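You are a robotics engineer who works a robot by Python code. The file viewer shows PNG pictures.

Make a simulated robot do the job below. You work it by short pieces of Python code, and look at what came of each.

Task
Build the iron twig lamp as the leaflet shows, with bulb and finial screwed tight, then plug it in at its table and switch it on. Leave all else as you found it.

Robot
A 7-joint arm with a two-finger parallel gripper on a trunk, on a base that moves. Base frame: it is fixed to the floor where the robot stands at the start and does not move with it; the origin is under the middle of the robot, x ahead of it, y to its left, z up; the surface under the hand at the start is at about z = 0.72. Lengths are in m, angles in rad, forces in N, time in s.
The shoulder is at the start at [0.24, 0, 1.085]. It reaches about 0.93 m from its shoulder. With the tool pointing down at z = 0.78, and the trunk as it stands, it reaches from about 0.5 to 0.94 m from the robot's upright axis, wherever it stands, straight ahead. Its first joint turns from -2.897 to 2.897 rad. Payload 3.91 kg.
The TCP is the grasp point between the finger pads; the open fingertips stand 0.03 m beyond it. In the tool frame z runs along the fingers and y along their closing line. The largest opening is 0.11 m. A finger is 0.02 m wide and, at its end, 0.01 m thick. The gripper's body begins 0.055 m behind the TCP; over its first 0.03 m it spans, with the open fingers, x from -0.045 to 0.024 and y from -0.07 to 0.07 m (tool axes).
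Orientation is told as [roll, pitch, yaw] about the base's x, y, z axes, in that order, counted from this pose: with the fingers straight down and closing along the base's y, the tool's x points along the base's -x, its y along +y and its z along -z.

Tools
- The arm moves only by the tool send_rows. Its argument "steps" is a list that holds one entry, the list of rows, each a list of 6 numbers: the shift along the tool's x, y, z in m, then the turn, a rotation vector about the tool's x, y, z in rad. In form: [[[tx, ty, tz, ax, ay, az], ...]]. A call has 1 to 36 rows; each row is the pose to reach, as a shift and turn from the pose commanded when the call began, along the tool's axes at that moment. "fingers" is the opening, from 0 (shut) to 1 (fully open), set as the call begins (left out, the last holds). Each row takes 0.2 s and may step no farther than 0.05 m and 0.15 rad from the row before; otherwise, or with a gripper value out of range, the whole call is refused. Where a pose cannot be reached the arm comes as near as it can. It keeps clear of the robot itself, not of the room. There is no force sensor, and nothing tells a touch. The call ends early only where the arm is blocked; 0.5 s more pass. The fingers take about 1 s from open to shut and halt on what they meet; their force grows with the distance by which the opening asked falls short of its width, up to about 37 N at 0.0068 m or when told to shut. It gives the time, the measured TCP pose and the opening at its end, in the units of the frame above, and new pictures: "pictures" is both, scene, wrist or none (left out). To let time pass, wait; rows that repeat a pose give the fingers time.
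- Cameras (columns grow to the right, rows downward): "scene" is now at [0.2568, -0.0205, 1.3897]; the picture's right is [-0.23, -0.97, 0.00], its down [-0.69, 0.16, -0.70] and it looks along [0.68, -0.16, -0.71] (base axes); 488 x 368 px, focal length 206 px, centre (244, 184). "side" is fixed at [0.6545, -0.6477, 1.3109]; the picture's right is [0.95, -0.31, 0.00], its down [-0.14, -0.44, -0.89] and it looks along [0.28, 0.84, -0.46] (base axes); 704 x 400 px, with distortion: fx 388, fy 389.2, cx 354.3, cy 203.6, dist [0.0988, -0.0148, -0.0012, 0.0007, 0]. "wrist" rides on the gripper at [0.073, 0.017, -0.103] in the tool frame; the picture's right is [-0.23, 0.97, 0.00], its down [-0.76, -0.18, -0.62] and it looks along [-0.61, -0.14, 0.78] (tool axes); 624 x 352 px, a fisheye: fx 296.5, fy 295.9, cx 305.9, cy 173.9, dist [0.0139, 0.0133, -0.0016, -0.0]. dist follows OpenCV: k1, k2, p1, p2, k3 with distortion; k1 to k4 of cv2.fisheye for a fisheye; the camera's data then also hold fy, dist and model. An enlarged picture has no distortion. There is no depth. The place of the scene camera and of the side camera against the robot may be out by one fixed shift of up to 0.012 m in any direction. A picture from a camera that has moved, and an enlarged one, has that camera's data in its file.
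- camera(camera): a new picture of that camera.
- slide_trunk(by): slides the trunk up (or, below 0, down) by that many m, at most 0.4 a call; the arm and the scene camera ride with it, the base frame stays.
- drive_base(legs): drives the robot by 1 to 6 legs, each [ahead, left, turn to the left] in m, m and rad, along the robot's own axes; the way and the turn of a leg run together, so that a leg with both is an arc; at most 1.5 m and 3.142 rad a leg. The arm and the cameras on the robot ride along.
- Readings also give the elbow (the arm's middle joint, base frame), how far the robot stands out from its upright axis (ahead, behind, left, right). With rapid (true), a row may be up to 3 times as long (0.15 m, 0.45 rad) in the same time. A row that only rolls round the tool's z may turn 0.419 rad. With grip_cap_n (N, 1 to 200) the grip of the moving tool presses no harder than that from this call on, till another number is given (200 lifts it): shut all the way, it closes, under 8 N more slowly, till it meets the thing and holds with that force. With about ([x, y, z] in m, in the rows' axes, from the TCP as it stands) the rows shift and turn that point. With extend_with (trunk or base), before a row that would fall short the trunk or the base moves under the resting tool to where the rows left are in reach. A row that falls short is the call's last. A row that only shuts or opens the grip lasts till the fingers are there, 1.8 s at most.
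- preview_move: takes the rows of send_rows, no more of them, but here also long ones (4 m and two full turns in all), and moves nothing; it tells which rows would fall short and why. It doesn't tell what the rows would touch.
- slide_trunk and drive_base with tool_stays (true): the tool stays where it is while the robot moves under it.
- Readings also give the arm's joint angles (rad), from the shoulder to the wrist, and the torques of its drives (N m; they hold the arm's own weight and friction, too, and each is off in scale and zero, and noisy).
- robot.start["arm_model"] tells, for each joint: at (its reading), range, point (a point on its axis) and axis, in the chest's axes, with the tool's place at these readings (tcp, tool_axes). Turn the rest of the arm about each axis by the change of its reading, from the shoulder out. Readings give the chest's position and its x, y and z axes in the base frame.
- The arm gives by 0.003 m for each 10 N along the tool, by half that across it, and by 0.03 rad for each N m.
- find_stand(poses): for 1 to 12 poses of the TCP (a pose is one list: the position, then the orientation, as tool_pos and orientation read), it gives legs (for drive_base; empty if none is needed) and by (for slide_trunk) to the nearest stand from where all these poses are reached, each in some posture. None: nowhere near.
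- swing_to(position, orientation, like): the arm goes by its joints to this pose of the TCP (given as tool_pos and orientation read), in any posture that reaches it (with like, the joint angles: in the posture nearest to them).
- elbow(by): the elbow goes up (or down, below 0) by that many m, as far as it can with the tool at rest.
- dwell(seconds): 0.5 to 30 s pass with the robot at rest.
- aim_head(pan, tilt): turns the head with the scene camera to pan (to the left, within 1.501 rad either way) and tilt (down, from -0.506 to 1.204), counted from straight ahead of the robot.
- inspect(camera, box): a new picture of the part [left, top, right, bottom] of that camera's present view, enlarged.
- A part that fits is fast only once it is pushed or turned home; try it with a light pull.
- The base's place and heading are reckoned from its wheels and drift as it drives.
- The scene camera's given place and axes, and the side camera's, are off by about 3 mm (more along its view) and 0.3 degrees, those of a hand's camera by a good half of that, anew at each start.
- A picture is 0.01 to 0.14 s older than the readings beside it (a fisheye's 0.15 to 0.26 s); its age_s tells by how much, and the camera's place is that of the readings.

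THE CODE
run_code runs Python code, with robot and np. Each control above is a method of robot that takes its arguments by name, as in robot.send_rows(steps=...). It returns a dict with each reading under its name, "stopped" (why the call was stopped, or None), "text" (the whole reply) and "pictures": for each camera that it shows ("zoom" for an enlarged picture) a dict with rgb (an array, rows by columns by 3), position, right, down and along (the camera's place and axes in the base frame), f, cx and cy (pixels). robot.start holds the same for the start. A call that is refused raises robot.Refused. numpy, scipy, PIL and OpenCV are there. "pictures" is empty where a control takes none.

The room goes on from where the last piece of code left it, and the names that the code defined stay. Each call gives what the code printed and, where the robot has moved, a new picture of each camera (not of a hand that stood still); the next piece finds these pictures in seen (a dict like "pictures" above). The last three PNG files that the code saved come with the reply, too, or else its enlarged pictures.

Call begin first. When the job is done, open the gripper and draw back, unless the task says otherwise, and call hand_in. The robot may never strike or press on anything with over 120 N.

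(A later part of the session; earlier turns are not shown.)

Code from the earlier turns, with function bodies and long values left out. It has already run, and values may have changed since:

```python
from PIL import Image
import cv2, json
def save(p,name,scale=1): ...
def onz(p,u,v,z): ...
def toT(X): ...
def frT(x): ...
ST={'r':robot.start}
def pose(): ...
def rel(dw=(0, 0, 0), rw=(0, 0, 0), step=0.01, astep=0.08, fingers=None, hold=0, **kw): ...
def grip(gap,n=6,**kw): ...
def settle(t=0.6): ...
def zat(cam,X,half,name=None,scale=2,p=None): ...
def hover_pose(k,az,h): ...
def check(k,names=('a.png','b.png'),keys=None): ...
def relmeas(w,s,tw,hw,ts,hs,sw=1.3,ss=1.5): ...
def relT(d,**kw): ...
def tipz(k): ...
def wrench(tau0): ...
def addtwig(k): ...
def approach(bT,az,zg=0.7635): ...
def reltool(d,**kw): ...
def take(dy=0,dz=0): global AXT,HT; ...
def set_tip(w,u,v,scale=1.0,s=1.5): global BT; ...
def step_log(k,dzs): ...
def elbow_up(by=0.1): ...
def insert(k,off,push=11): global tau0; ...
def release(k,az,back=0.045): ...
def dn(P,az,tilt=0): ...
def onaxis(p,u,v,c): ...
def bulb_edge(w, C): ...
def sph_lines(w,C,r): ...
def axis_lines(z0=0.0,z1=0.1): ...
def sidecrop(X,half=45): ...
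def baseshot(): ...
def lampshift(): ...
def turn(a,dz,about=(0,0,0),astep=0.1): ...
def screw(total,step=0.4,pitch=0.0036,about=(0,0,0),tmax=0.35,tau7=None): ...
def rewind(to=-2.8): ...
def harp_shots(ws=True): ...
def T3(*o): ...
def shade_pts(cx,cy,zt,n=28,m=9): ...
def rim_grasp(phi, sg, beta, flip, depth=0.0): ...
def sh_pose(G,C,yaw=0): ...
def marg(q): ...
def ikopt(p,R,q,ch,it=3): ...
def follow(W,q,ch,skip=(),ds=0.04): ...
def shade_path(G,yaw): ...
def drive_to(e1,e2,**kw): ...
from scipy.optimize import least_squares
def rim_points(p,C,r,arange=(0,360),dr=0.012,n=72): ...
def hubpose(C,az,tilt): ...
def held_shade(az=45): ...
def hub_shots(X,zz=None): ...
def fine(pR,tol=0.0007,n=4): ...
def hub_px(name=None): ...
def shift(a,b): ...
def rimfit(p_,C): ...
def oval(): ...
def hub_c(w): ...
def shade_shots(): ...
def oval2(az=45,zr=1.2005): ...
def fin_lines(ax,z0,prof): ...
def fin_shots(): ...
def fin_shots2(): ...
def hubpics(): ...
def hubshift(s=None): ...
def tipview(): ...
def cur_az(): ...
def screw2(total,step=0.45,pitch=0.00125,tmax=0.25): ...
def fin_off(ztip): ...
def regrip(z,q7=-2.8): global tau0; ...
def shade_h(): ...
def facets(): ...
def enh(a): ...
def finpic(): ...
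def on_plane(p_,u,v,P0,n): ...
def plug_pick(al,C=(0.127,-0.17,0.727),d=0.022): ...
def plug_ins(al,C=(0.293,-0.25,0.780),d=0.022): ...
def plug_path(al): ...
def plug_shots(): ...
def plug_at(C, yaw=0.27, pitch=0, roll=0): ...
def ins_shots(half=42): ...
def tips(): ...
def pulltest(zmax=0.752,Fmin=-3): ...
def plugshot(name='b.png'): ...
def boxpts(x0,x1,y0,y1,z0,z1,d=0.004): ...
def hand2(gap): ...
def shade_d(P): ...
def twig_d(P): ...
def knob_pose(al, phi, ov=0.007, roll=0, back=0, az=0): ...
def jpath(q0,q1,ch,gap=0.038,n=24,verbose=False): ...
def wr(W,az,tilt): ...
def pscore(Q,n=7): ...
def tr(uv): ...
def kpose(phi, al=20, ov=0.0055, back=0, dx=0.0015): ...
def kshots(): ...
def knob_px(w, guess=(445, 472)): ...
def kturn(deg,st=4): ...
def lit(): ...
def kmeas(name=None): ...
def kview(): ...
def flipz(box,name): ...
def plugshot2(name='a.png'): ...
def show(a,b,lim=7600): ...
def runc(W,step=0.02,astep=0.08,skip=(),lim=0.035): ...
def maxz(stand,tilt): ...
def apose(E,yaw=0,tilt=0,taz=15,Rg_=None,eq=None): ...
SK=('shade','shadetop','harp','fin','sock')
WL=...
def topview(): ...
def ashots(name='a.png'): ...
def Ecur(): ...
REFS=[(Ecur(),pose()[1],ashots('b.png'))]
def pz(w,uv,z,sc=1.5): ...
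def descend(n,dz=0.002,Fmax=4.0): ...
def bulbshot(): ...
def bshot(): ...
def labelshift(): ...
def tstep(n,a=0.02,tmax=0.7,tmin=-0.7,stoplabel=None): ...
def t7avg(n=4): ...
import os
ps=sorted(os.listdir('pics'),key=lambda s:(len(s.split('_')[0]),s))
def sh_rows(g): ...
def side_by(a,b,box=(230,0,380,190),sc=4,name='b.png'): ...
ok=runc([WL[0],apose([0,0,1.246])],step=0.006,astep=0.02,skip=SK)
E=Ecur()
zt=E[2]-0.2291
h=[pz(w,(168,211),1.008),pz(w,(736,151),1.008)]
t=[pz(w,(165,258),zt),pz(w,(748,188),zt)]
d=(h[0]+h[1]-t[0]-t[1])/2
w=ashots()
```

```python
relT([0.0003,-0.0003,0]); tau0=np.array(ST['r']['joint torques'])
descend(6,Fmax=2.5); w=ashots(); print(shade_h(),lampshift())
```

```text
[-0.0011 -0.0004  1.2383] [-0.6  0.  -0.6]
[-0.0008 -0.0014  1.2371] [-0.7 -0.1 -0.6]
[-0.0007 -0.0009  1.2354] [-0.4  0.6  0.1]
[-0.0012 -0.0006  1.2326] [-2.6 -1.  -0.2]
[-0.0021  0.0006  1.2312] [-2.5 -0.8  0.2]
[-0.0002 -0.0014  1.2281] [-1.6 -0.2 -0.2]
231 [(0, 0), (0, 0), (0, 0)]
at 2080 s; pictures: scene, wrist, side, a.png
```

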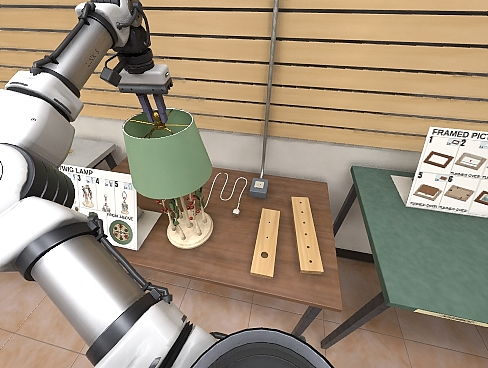

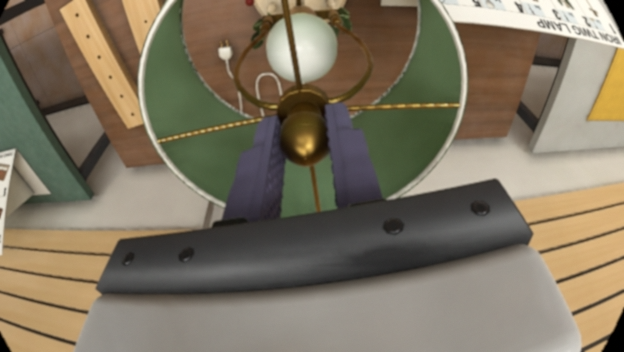

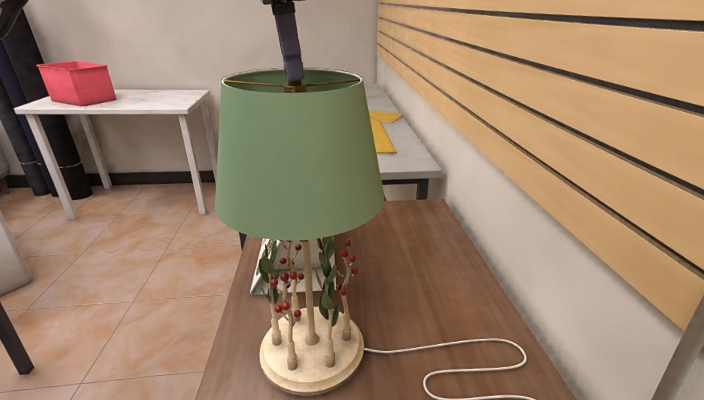

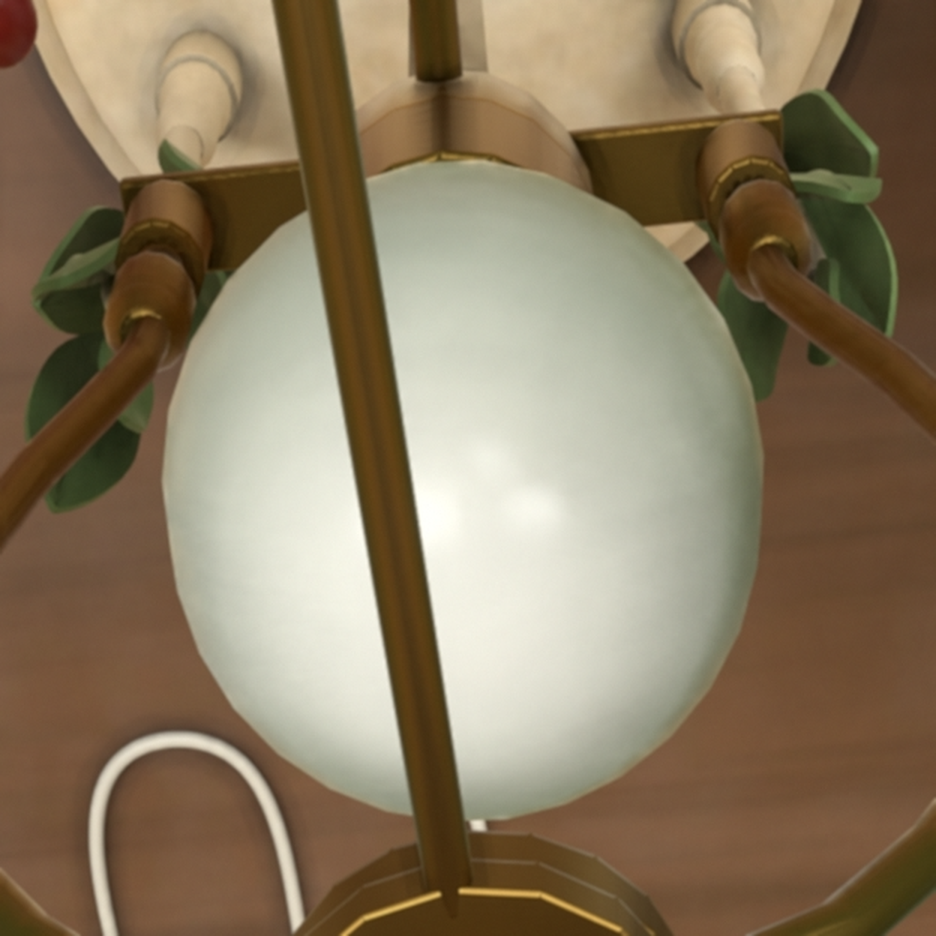

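```python
relT([0,0,-0.004]); print(Ecur(),np.round(wrench(tau0),1),hubshift())
for i in range(14):
    relT([0,0,-0.001]); F=wrench(tau0); print(Ecur(),np.round(F,1),hubshift(),shade_h())
    if F[2]>11: break
w=ashots(); print(lampshift())
```

```text
[-0.0016  0.0002  1.2234] [-2.9 -1.6 -0.1] (51, -165)
[-0.0015 -0.0006  1.2231] [-3.2 -1.1  0.4] (56, -158) 234
[ 0.0003 -0.001   1.2221] [-3.5 -1.  -0.2] (61, -131) 236
[-0.0016 -0.0005  1.2214] [-4.8 -1.5  0.4] (57, -128) 235
[-0.0013 -0.      1.2206] [-3.   0.1 -0.3] (352, -165) 236
[-0.0018 -0.0001  1.2202] [1.1 1.3 0.1] (348, -165) 236
[-0.0019 -0.0001  1.2202] [-0.9  0.4 -0.3] (349, -165) 236
[-0.0011  0.0001  1.218 ] [-1.1  0.4  0.6] (353, -148) 237
[-0.0011  0.0002  1.218 ] [-2.5 -0.4  2. ] (351, -150) 238
[-0.0014  0.0001  1.2179] [-6.2 -2.7  4.1] (347, -149) 236
[-0.0014 -0.0005  1.2182] [-2.4 -0.8  6.1] (348, -153) 232
[-0.0013 -0.0005  1.2182] [-2.6 -0.6  6.4] (352, -147) 228
[-0.0017 -0.0004  1.2181] [-0.5  1.   8.1] (353, -149) 223
[-0.0032 -0.0003  1.2176] [ 0.3  1.4 12.2] (346, -152) 221
[(0, 0), (0, 0), (0, 0)]
at 2095 s; pictures: scene, wrist, side, a.png
```

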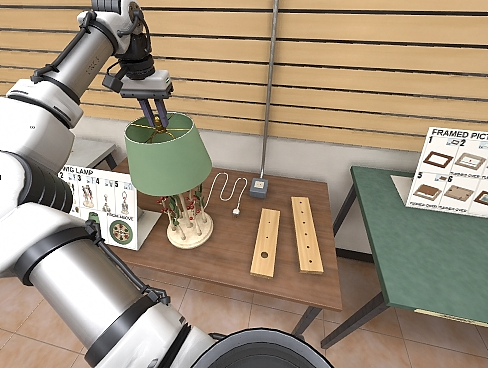

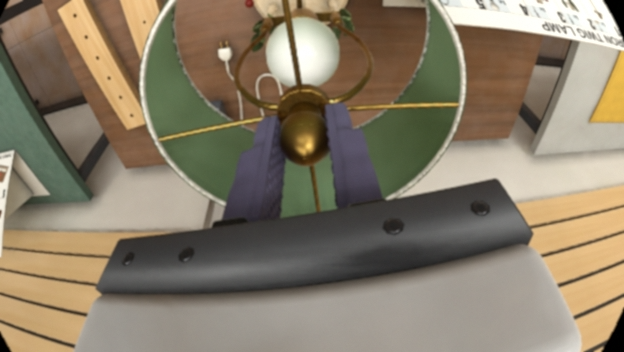

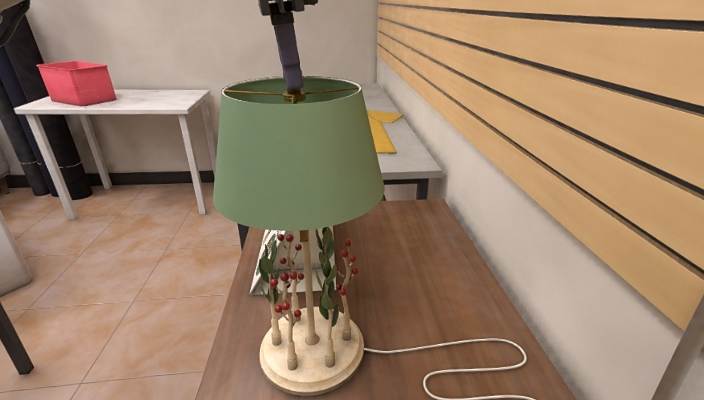

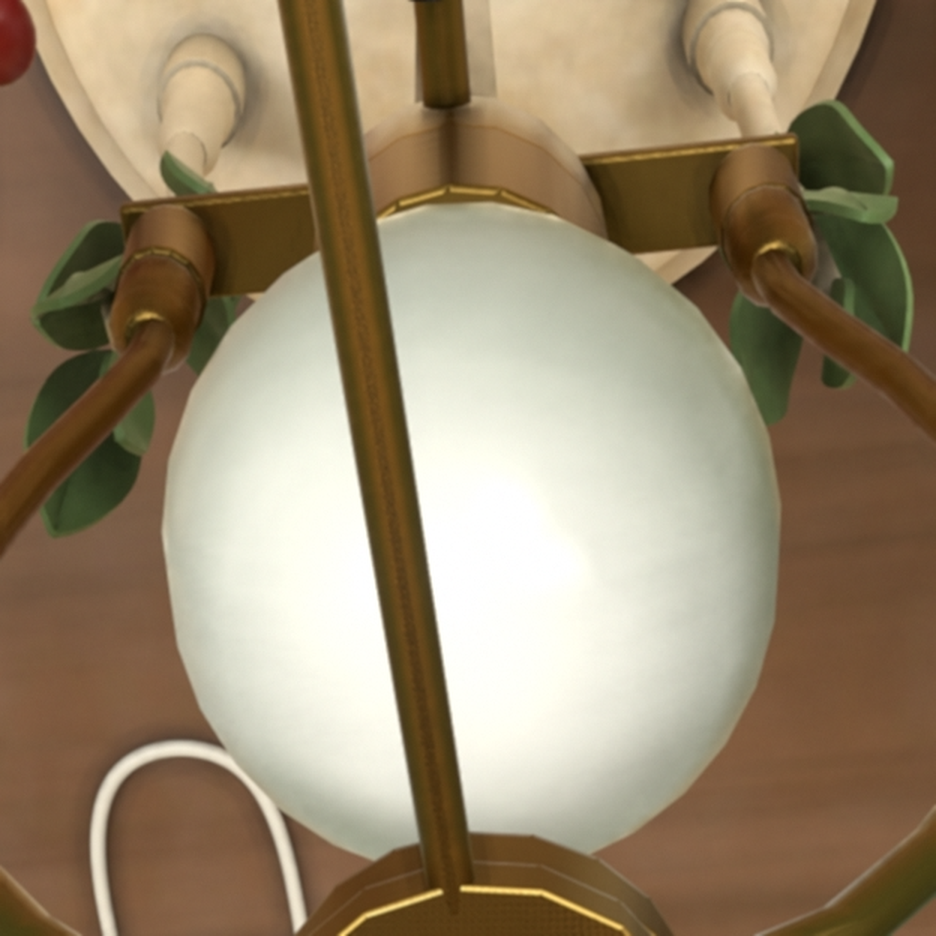

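```python
def Favg(n=3):
    v=[wrench(tau0)]
    for i in range(n-1): settle(0.5); v.append(wrench(tau0))
    return np.mean(v,0)
def rimz():
    z=robot.inspect(camera='side',box=[270,76,326,108])['pictures']['zoom']; return z
cum=0
for i in range(12):
    relT([0.0002 if i<4 else 0,0,0.001]); cum+=1; F=Favg(2); print(cum,Ecur(),np.round(F,1),shade_h())
    if F[2]<-2.2 or Ecur()[2]>1.2215: break
w=ashots(); save(rimz(),'b.png',1.5)
```

```text
1 [-0.0027 -0.0003  1.2176] [-2.5 -0.5 10. ] 221
2 [-0.003  -0.0003  1.2176] [-3.  -0.8  7.9] 221
3 [-0.0009  0.0003  1.2182] [-1.2 -0.6  6. ] 221
4 [-0.0013 -0.0009  1.2175] [-2.8 -1.1  4.5] 222
5 [-0.0014 -0.0009  1.2177] [-2.2 -0.7  2.3] 233
6 [-0.0008 -0.0013  1.2186] [-1.6  0.2 -0.5] 237
7 [-0.0005 -0.0005  1.2217] [-1.4  0.5 -0.5] 236
at 2106 s; pictures: scene, wrist, side, a.png, b.png
```

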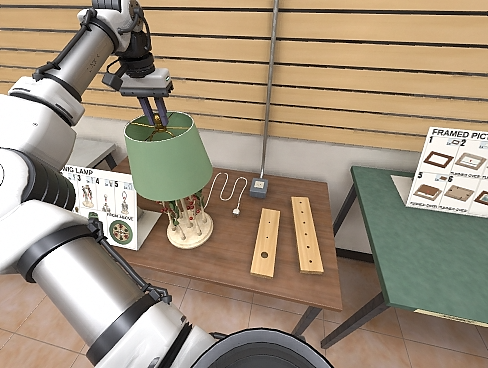

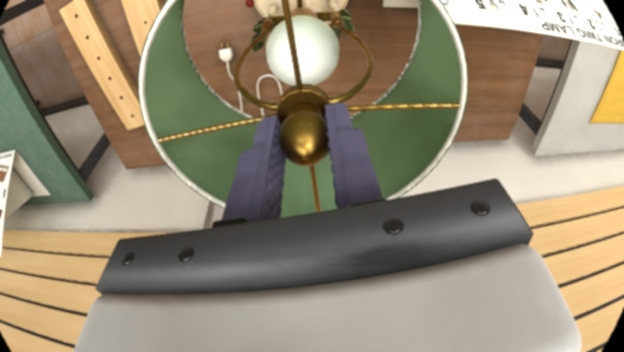

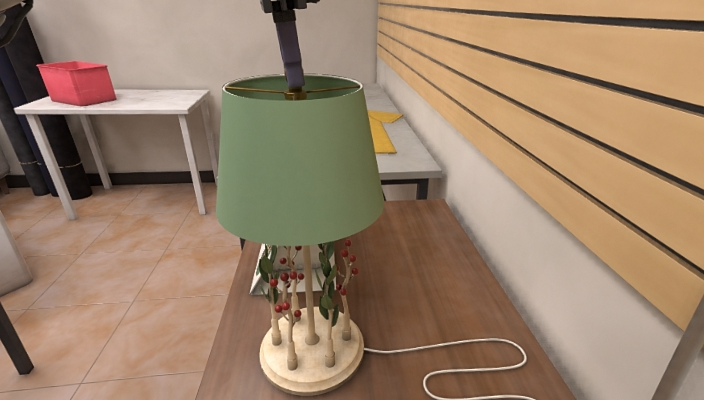

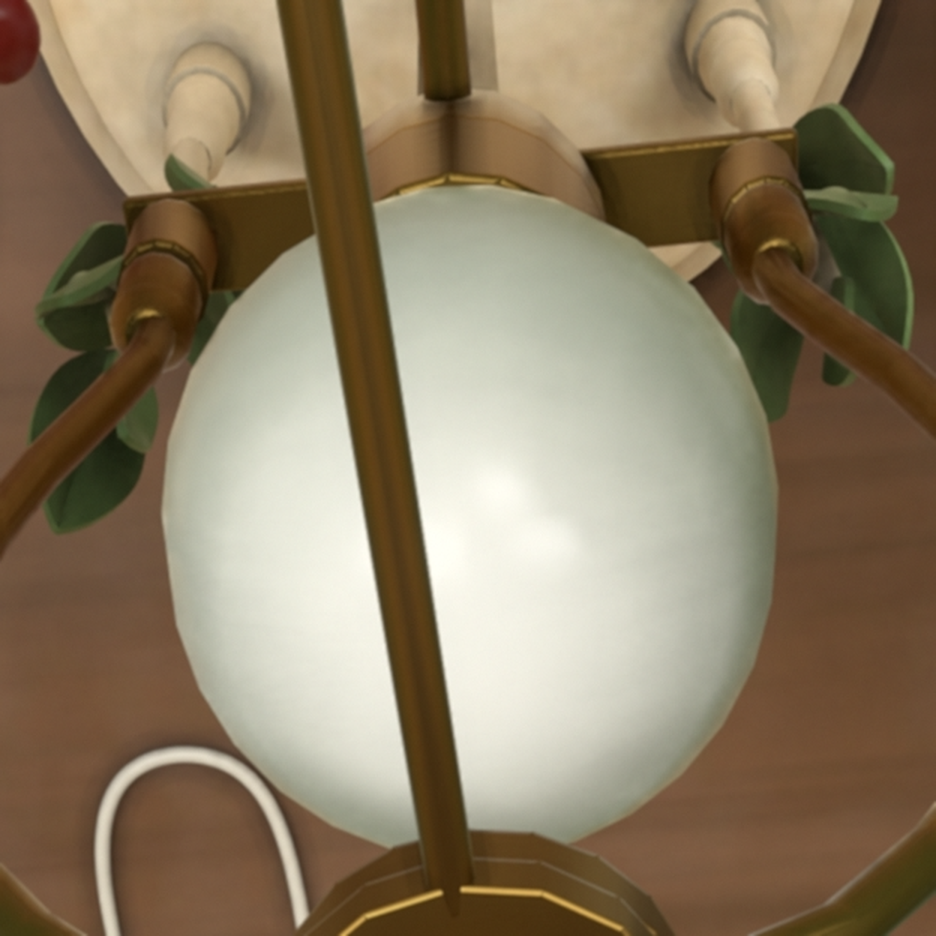

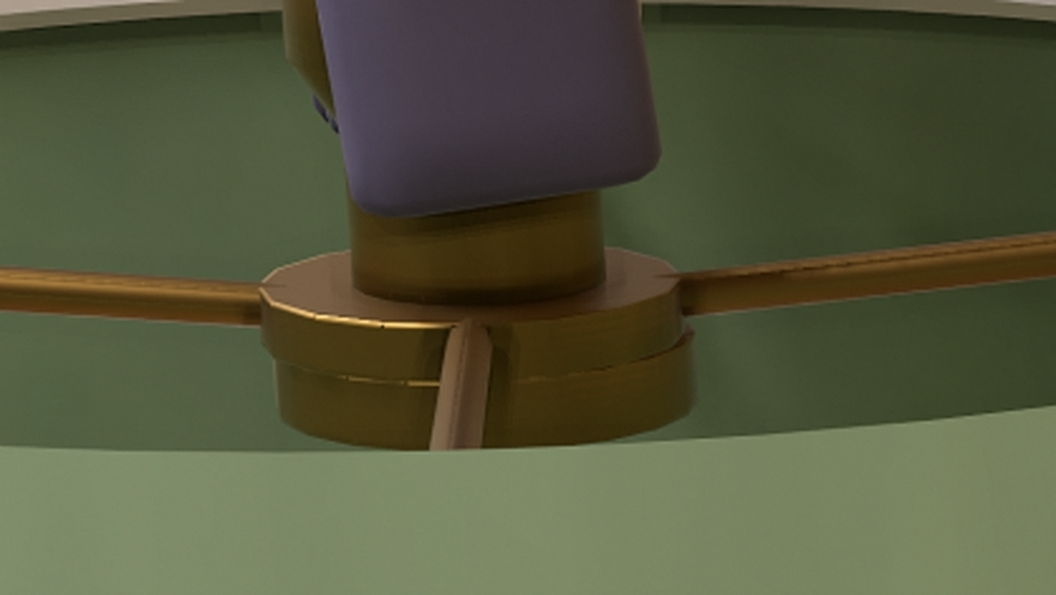

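```python
show(102,112); 
```

```text
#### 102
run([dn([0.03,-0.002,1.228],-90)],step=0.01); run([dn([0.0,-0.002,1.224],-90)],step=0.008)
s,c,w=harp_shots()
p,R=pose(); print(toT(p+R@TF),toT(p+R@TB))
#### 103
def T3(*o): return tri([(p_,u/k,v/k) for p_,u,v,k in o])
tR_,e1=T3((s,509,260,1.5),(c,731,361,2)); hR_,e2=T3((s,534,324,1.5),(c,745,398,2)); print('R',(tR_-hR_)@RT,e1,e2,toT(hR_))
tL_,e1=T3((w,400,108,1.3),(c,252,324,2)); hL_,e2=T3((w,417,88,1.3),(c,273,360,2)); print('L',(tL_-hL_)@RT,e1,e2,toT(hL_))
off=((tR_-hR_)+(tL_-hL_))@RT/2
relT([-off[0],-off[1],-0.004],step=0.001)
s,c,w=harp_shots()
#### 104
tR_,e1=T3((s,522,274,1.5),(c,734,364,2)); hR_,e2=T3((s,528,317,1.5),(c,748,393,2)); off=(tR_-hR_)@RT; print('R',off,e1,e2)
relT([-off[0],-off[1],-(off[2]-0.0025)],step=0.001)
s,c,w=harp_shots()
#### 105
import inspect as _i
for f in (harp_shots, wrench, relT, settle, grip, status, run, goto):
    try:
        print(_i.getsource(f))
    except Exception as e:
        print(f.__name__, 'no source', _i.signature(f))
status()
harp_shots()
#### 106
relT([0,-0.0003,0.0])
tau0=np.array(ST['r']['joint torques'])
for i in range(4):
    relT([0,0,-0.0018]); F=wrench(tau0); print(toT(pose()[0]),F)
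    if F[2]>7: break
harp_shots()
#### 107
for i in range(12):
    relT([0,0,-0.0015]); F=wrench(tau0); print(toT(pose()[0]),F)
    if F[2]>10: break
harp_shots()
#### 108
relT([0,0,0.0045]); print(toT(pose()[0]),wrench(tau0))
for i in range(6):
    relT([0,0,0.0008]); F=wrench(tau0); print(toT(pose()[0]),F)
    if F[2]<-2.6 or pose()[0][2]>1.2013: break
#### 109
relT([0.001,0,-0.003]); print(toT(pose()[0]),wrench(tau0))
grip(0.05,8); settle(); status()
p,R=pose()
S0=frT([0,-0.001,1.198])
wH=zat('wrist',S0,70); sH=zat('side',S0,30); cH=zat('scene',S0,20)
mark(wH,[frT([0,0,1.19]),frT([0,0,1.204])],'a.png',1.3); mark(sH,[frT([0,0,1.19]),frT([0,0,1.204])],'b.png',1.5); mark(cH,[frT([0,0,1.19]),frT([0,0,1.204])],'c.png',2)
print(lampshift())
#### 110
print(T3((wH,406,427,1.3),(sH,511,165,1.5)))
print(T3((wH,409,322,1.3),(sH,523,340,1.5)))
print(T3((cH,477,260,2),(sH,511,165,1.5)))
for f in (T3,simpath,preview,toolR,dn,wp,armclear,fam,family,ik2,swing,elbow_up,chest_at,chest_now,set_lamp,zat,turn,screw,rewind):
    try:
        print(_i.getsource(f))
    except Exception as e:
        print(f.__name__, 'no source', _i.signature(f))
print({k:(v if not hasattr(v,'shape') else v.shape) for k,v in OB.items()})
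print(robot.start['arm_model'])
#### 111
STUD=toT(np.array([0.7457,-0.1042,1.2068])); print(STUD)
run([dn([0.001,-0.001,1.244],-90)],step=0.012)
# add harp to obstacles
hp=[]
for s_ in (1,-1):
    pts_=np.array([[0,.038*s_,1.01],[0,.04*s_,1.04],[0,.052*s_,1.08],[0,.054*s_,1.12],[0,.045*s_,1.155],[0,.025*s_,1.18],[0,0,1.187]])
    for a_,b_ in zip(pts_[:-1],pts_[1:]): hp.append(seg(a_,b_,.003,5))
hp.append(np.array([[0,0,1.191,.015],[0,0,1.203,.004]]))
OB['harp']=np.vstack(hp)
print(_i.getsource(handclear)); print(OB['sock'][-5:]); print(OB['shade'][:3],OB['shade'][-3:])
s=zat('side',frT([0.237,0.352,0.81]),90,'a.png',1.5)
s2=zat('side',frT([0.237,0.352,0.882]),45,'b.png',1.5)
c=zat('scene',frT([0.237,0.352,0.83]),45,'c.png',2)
at 2106 s; pictures: none, as the robot has not moved
```

```python
show(263,267); 
```

```text
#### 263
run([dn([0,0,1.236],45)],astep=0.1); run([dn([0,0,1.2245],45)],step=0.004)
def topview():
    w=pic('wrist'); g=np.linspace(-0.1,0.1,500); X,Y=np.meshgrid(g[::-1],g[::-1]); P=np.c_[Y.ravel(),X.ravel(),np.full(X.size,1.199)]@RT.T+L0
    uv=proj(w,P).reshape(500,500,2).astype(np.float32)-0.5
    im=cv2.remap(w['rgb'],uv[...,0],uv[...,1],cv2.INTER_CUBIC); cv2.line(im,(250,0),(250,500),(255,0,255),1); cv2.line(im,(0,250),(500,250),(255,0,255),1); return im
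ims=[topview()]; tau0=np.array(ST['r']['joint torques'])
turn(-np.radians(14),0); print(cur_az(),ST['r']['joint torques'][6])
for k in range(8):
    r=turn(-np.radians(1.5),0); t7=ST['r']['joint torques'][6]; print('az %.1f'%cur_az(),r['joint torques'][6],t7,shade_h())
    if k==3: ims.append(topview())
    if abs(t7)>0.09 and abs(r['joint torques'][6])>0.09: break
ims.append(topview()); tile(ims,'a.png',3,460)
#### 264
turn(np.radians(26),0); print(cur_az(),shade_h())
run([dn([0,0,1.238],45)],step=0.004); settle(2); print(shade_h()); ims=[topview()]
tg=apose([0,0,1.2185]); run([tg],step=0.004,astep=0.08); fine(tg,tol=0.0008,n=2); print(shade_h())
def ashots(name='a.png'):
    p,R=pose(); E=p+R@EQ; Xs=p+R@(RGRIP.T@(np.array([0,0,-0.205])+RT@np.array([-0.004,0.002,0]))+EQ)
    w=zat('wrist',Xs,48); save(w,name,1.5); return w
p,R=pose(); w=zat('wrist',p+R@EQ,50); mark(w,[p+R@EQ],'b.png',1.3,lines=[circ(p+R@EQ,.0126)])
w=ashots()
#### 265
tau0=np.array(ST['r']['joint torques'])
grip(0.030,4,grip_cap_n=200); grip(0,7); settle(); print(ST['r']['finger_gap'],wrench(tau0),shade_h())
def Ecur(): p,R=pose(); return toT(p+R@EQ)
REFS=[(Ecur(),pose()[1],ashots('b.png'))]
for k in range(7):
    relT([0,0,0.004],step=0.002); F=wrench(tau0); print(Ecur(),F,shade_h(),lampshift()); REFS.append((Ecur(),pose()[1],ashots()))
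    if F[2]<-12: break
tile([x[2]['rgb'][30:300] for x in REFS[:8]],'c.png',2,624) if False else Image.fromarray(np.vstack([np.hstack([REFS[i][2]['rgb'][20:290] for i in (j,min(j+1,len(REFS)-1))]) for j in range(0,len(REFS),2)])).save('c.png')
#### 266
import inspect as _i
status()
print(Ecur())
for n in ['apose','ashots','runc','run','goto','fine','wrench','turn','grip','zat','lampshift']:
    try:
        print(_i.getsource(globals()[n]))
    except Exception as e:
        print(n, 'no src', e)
at 2106 s; pictures: none, as the robot has not moved
```

```python
import json
j=json.load(open('pics/1647_wrist.json')) if os.path.exists('pics/1647_wrist.json') else None
wj=[p_ for p_ in ps if p_.endswith('_wrist.json')]
print(json.load(open('pics/'+wj[100])))
out=[]
for p_ in wj:
    k=int(p_.split('_')[0])
    if 1000<k<1560:
        d=json.load(open('pics/'+p_)); P=toT(np.array(d['position']))
        if np.hypot(P[0],P[1])<0.12 and 1.28<P[2]<1.36: out.append((k,np.round(P,4).tolist()))
for o in out: print(o)
```

```text
{'position': [0.886, -0.402, 0.8847], 'right': [0.8951, -0.4118, 0.1709], 'down': [-0.1839, 0.008, 0.9829], 'along': [-0.4061, -0.9113, -0.0686], 'f': 296.5, 'cx': 305.9, 'cy': 173.9, 'fy': 295.9, 'dist': [0.0139, 0.0133, -0.0016, -0.0], 'model': 'fisheye', 'age_s': 0.21}
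(1228, [0.0761, 0.0748, 1.3375])
(1230, [0.0761, 0.0748, 1.3375])
(1239, [0.0161, 0.0724, 1.3277])
(1241, [0.0161, 0.0724, 1.3277])
(1248, [0.0189, 0.0716, 1.3235])
(1250, [0.0189, 0.0716, 1.3235])
(1257, [0.0198, 0.0718, 1.3192])
(1259, [0.0198, 0.0718, 1.3192])
(1264, [0.0198, 0.0718, 1.3192])
(1280, [0.0191, 0.0713, 1.3145])
(1282, [0.0191, 0.0713, 1.3145])
(1309, [0.0168, 0.0717, 1.3038])
(1311, [0.0168, 0.0717, 1.3038])
(1324, [0.0171, 0.0721, 1.3037])
(1329, [0.0198, 0.0722, 1.3028])
(1336, [0.0198, 0.0722, 1.3028])
(1345, [0.0178, 0.0716, 1.3477])
(1349, [0.0178, 0.0716, 1.3477])
at 2106 s; pictures: none, as the robot has not moved
```

```python
def press_pull(Fpush,Fpull=-2.4):
    n=0
    for i in range(16):
        relT([0,0,-0.0015]); n+=1.5; F=wrench(tau0); print('dn',Ecur(),np.round(F,1),shade_h())
        if F[2]>Fpush: break
    settle(1.0); w=ashots('b.png'); print(lampshift())
    for i in range(20):
        dz=0.002 if F[2]>7 else 0.001 if F[2]>1.5 else 0.0007
        relT([0,0,dz]); F=Favg(2); print('up',Ecur(),np.round(F,1),shade_h())
        if F[2]<Fpull or Ecur()[2]>1.2208: break
    w=ashots('a.png')
relT([0.001,0.0005,0])
press_pull(19)
```

```text
dn [ 0.001  -0.      1.2178] [ 0.8  1.  -0.4] 237
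dn [ 0.001  -0.0001  1.2178] [-0.6 -0.3  1.8] 238
dn [ 0.0011 -0.0004  1.2176] [-3.1 -1.3  5.3] 233
dn [-0.0002 -0.0013  1.2173] [-2.1  0.1  7.2] 228
dn [-0.0001 -0.0013  1.2171] [-2.1  0.5 10.8] 221
dn [-0.0002 -0.0014  1.2171] [-0.7  2.4 13.3] 221
dn [-0.0005  0.0006  1.2174] [-1.5  2.4 16.7] 221
dn [-0.0007  0.0005  1.2174] [-2.3  1.6 18.8] 221
dn [-0.0026 -0.001   1.2185] [-1.5  2.7 22.8] 221
[(0, 0), (0, 0), (0, 0)]
up [-0.0025 -0.001   1.2185] [-0.4  1.9 18.7] 221
up [-0.0023 -0.0011  1.2185] [-0.8  1.4 16.4] 221
up [-0.0012 -0.0007  1.2166] [-1.3  1.  13.1] 221
up [-0.0013 -0.0003  1.2181] [-2.   0.4  7.2] 222
up [-0.0014 -0.0003  1.2181] [-1.2  0.3  5. ] 223
up [-0.0013 -0.0002  1.2183] [-2.1 -0.7  2.6] 233
up [-0.001   0.      1.2185] [-1.9 -0.4 -0. ] 237
up [-0.0003  0.0008  1.2187] [-2.2 -0.9 -0.6] 237
up [0.0008 0.0002 1.2181] [-1.3  0.  -0.4] 236
up [0.0009 0.0002 1.2181] [-1.7  0.1 -0.5] 236
up [-0.0002 -0.      1.2211] [ 0.5  0.9 -1.1] 236
at 2134 s; pictures: scene, wrist, side, b.png, a.png
```

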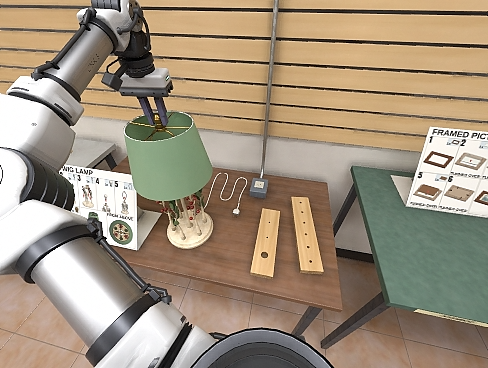

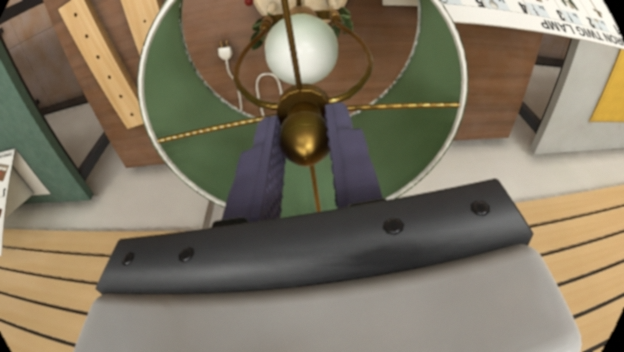

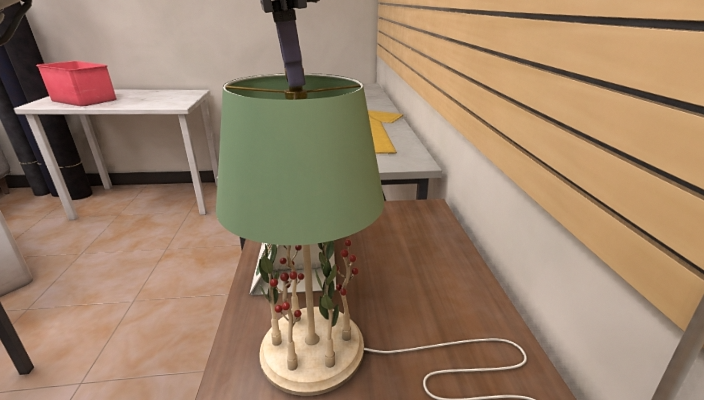

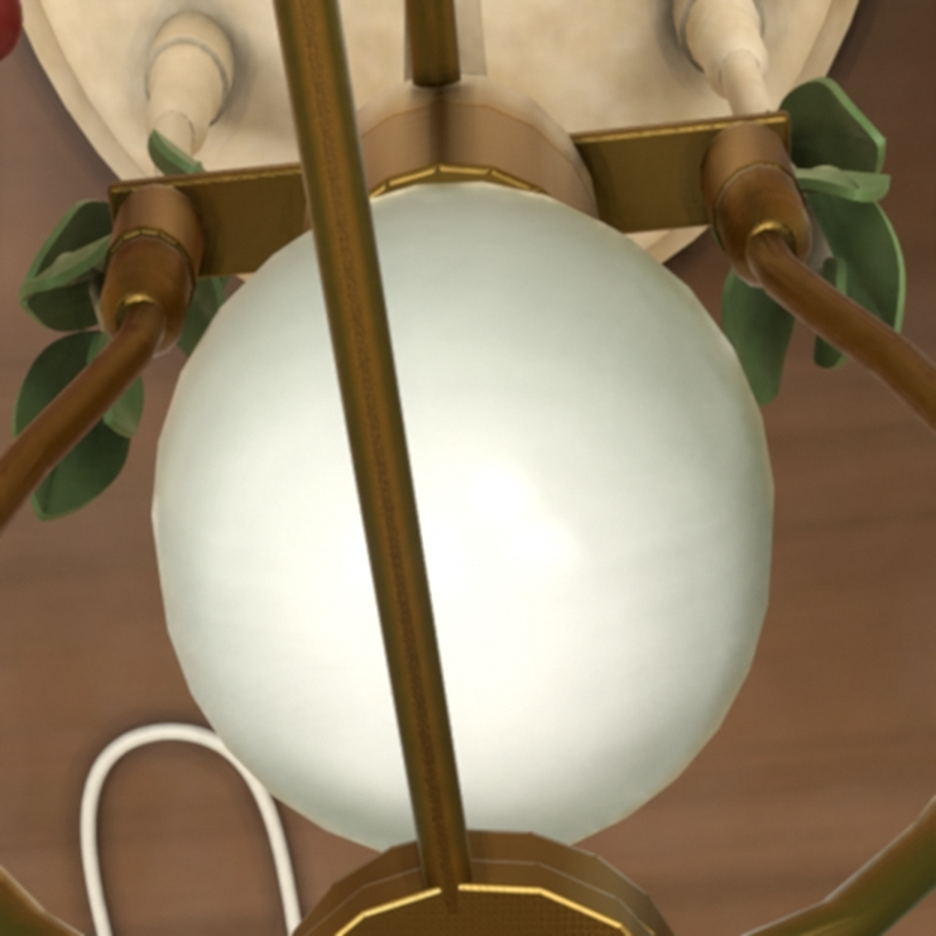

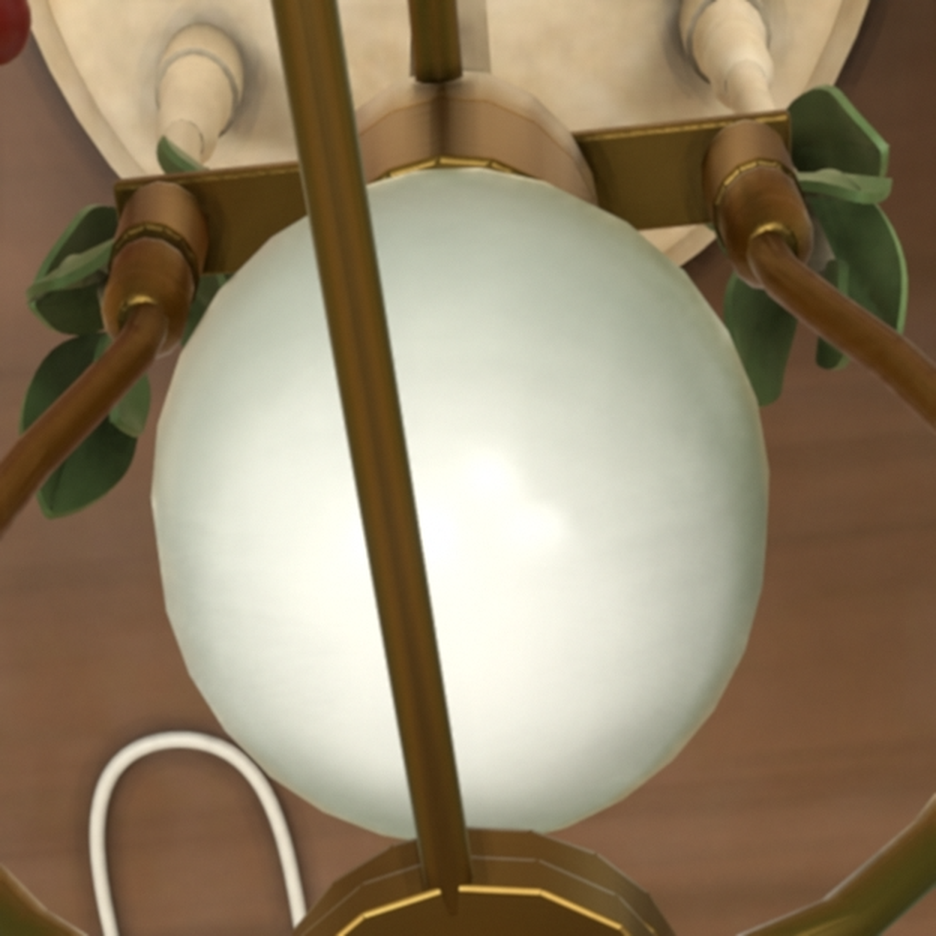

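```python
for i in range(6):
    relT([0,0,-0.001]); F=wrench(tau0); print(Ecur(),np.round(F,1),shade_h())
    if F[2]>2.2: break
grip(0.040,6); settle(1.0); print(shade_h(),lampshift())
OB_ok=runc([dn([0,0,1.245],8)],step=0.006,astep=0.05,skip=SK)
OB_ok=runc([dn([0,0,1.245],48)],step=0.006,astep=0.1,skip=SK)
im=topview(); Image.fromarray(cv2.resize(im,None,fx=1.8,fy=1.8,interpolation=cv2.INTER_CUBIC)).save('a.png')
save(rimz(),'b.png',1.5)
```

```text
[-0.0005  0.0005  1.2199] [-1.1  0.4 -0.4] 236
[0.0008 0.0004 1.2181] [ 0.8  1.3 -0.2] 237
[0.0008 0.0004 1.2181] [-0.7  0.7 -0.2] 237
[-0.0004 -0.0006  1.2189] [-3.4 -2.1  4.2] 236
236 [(0, 0), (0, 0), (0, 0)]
t 2143.2 T [-0.0005 -0.0009  1.2445] z_tool(T) [ 0.0024 -0.0027 -1.    ] x_tool(T) [-0.9901 -0.1401 -0.002 ] gap 0.0407 
 q [-1.192, 1.918, 1.29, 1.075, -1.765, -1.97, -0.103] tau [-0.29, 18.79, -7.56, -1.24, -0.03, 0.03, 0.05] elbowT [-0.3315 -0.0489  1.3004] chest z 1.1704
(np.float64(0.17324868833948445), 'bulb')
t 2145.5 T [0.0003 0.0004 1.2438] z_tool(T) [ 0.0007  0.0007 -1.    ] x_tool(T) [-0.67   -0.7423 -0.001 ] gap 0.0407 
 q [-1.197, 1.95, 1.339, 1.068, -1.808, -1.944, -0.789] tau [-0.26, 18.83, -7.34, -1.3, -0.03, 0.06, 0.02] elbowT [-0.3327 -0.0498  1.3114] chest z 1.1704
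(np.float64(0.17451134746402505), 'bulb')
at 2145 s; pictures: scene, wrist, side, a.png, b.png
```

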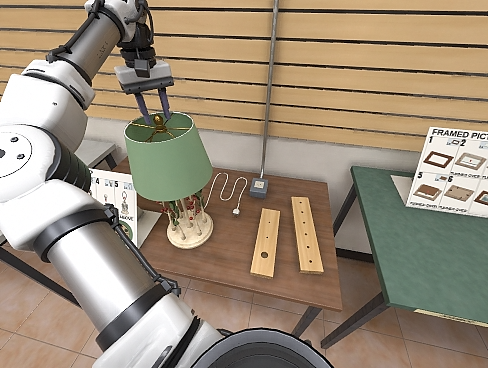

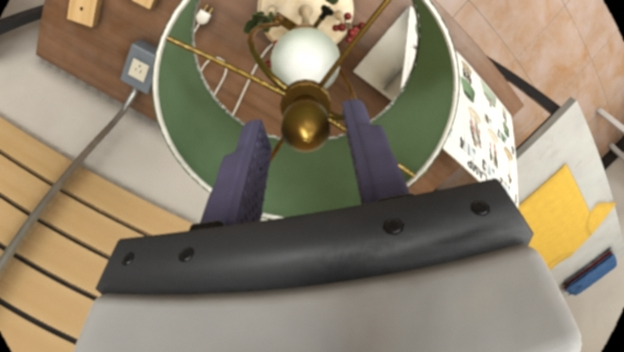

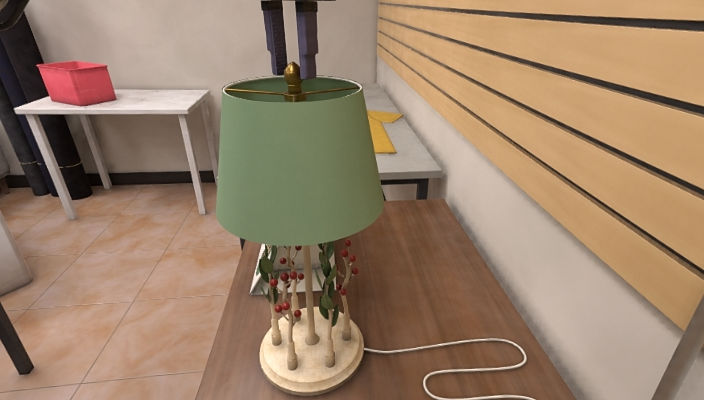

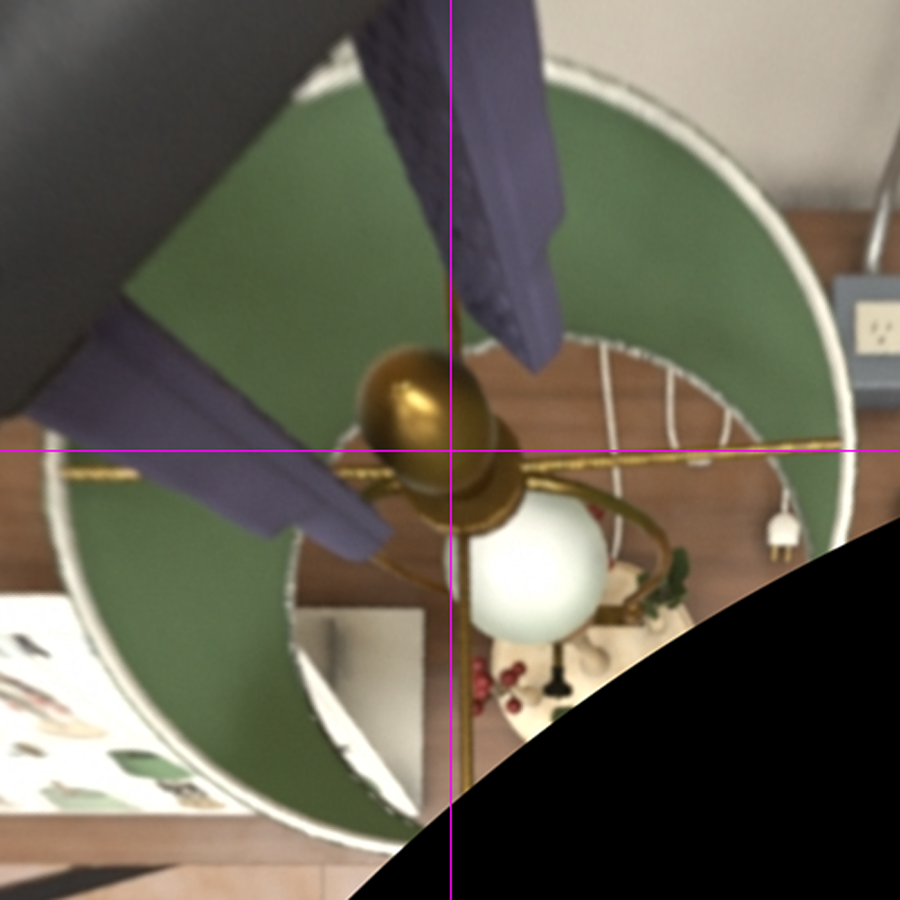

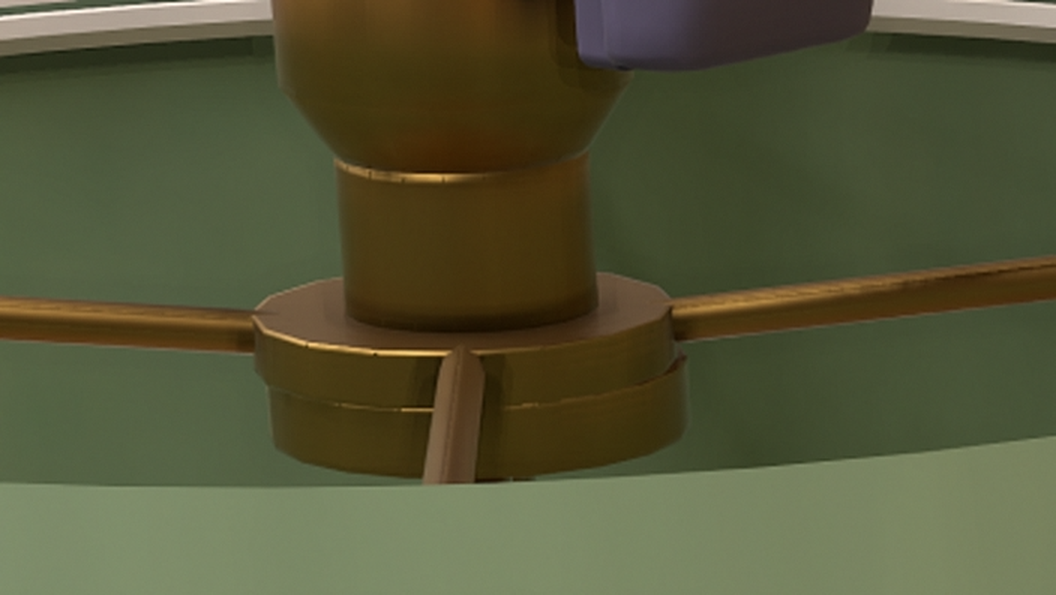

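```python
grip(0.044,4)
runc([dn([-0.001,0,1.234],46)],step=0.004,astep=0.05,skip=SK)
tau0=np.array(ST['r']['joint torques'])
for i in range(5):
    relT([0,0,-0.003]); F=wrench(tau0); print(toT(pose()[0]),np.round(F,1),shade_h())
    if F[2]>2.5: break
def hubviews():
    p,R=pose(); w=zat('wrist',frT([0,0,1.194]),45); save(w,'a.png',1.4)
    save(robot.inspect(camera='side',box=[262,74,330,112])['pictures']['zoom'],'b.png',1.5)
hubviews()
```

```text
t 2147.9 T [-0.001  -0.0017  1.2355] z_tool(T) [-0.0008  0.0021 -1.    ] x_tool(T) [-0.6891 -0.7247 -0.001 ] gap 0.0446 
 q [-1.211, 1.93, 1.335, 1.101, -1.801, -1.932, -0.775] tau [0.07, 19.57, -7.65, -1.37, -0.01, -0.03, -0.03] elbowT [-0.3353 -0.0452  1.3077] chest z 1.1704
(np.float64(0.16369660377020237), 'bulb')
[-0.0014 -0.0004  1.2319] [-1.8 -1.2  0.9] 236
[-0.0023 -0.0011  1.2292] [ 0.4 -0.   1.1] 236
[-0.001  -0.0004  1.2255] [ 0.4 -0.2  0.8] 236
[-0.0023 -0.0013  1.2232] [-1.  -0.9  0.3] 236
[-0.0019  0.0005  1.2198] [-1.2 -1.1  0.2] 236
at 2154 s; pictures: scene, wrist, side, a.png, b.png
```

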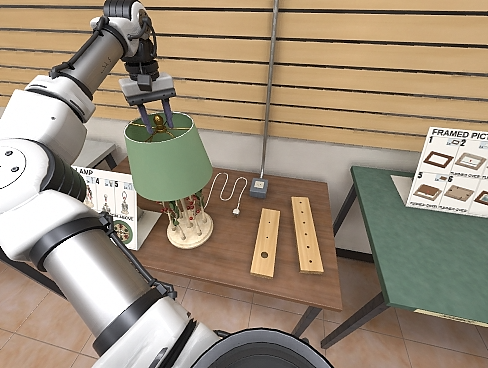

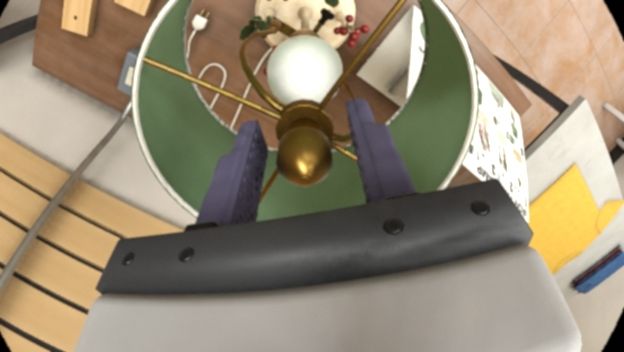

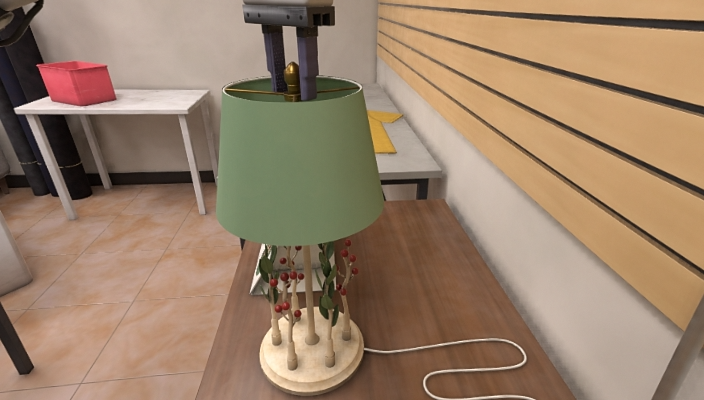

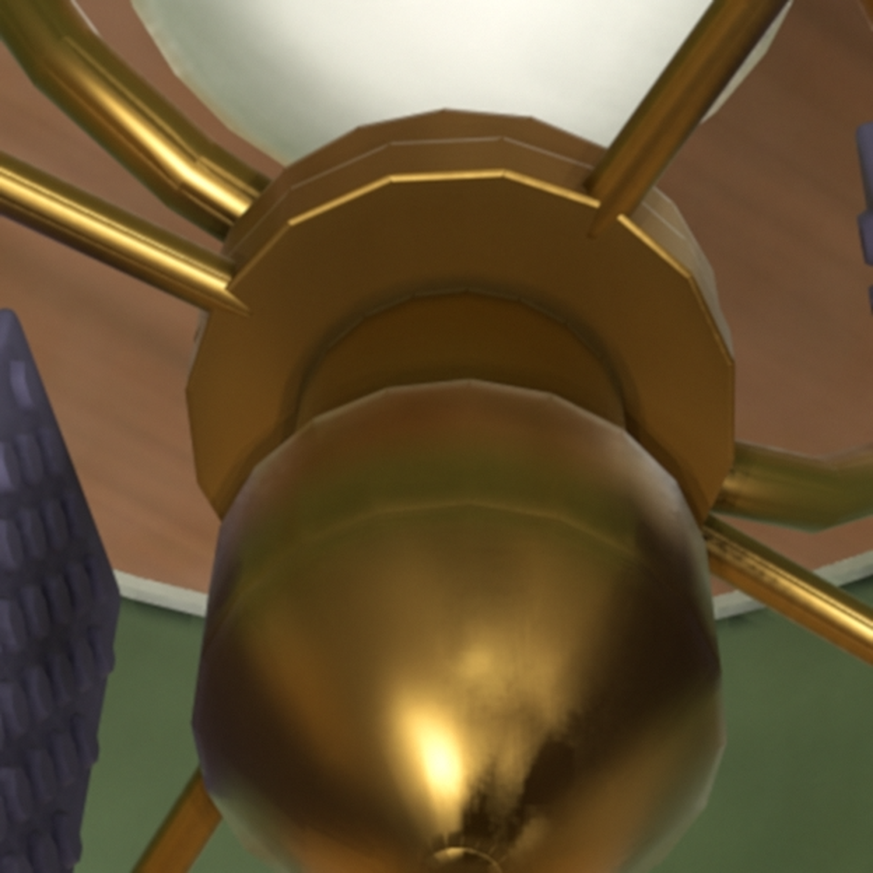

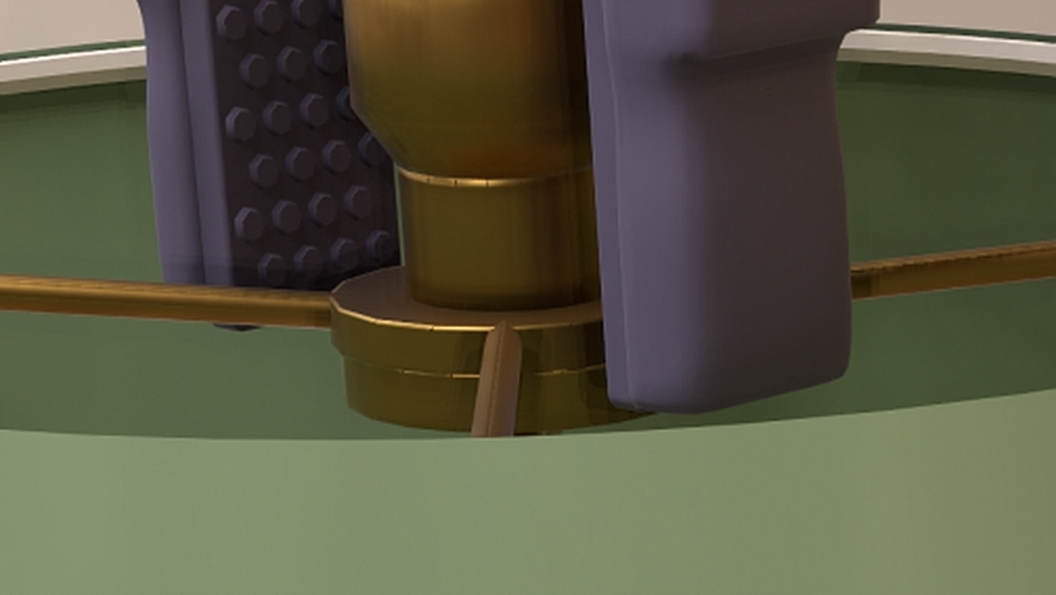

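```python
p,R=pose(); w=zat('wrist',frT([0,0,1.194]),45)
pts=[(187,392),(233,288),(292,222),(390,180),(505,175),(690,277),(735,365),(730,470),(197,490)]
def fitring(w,pts,sc,r0=0.015):
    def f(x):
        P=np.array([onz(w,u/sc,v/sc,x[2]) for u,v in pts]); return np.linalg.norm(P[:,:2]-x[:2],axis=1)-r0
    s=least_squares(f,np.r_[frT([0,0,1.196])]); return s.x,np.std(s.fun)
c,e=fitring(w,pts,1.4); o=R.T@(c-p); print(toT(c),e,'in tool',o)
rel(R@np.array([o[0],o[1],0.004])); settle()
grip(0.035,5); settle(); print(toT(pose()[0]),wrench(tau0),shade_h())
hubviews()
```

```text
[-0.0013  0.0007  1.1932] 0.0001195805203504856 in tool [-0.0005 -0.0004  0.0266]
[-0.0006  0.0007  1.216 ] [0.6891 0.1084 0.3649] 236
at 2157 s; pictures: scene, wrist, side, a.png, b.png
```

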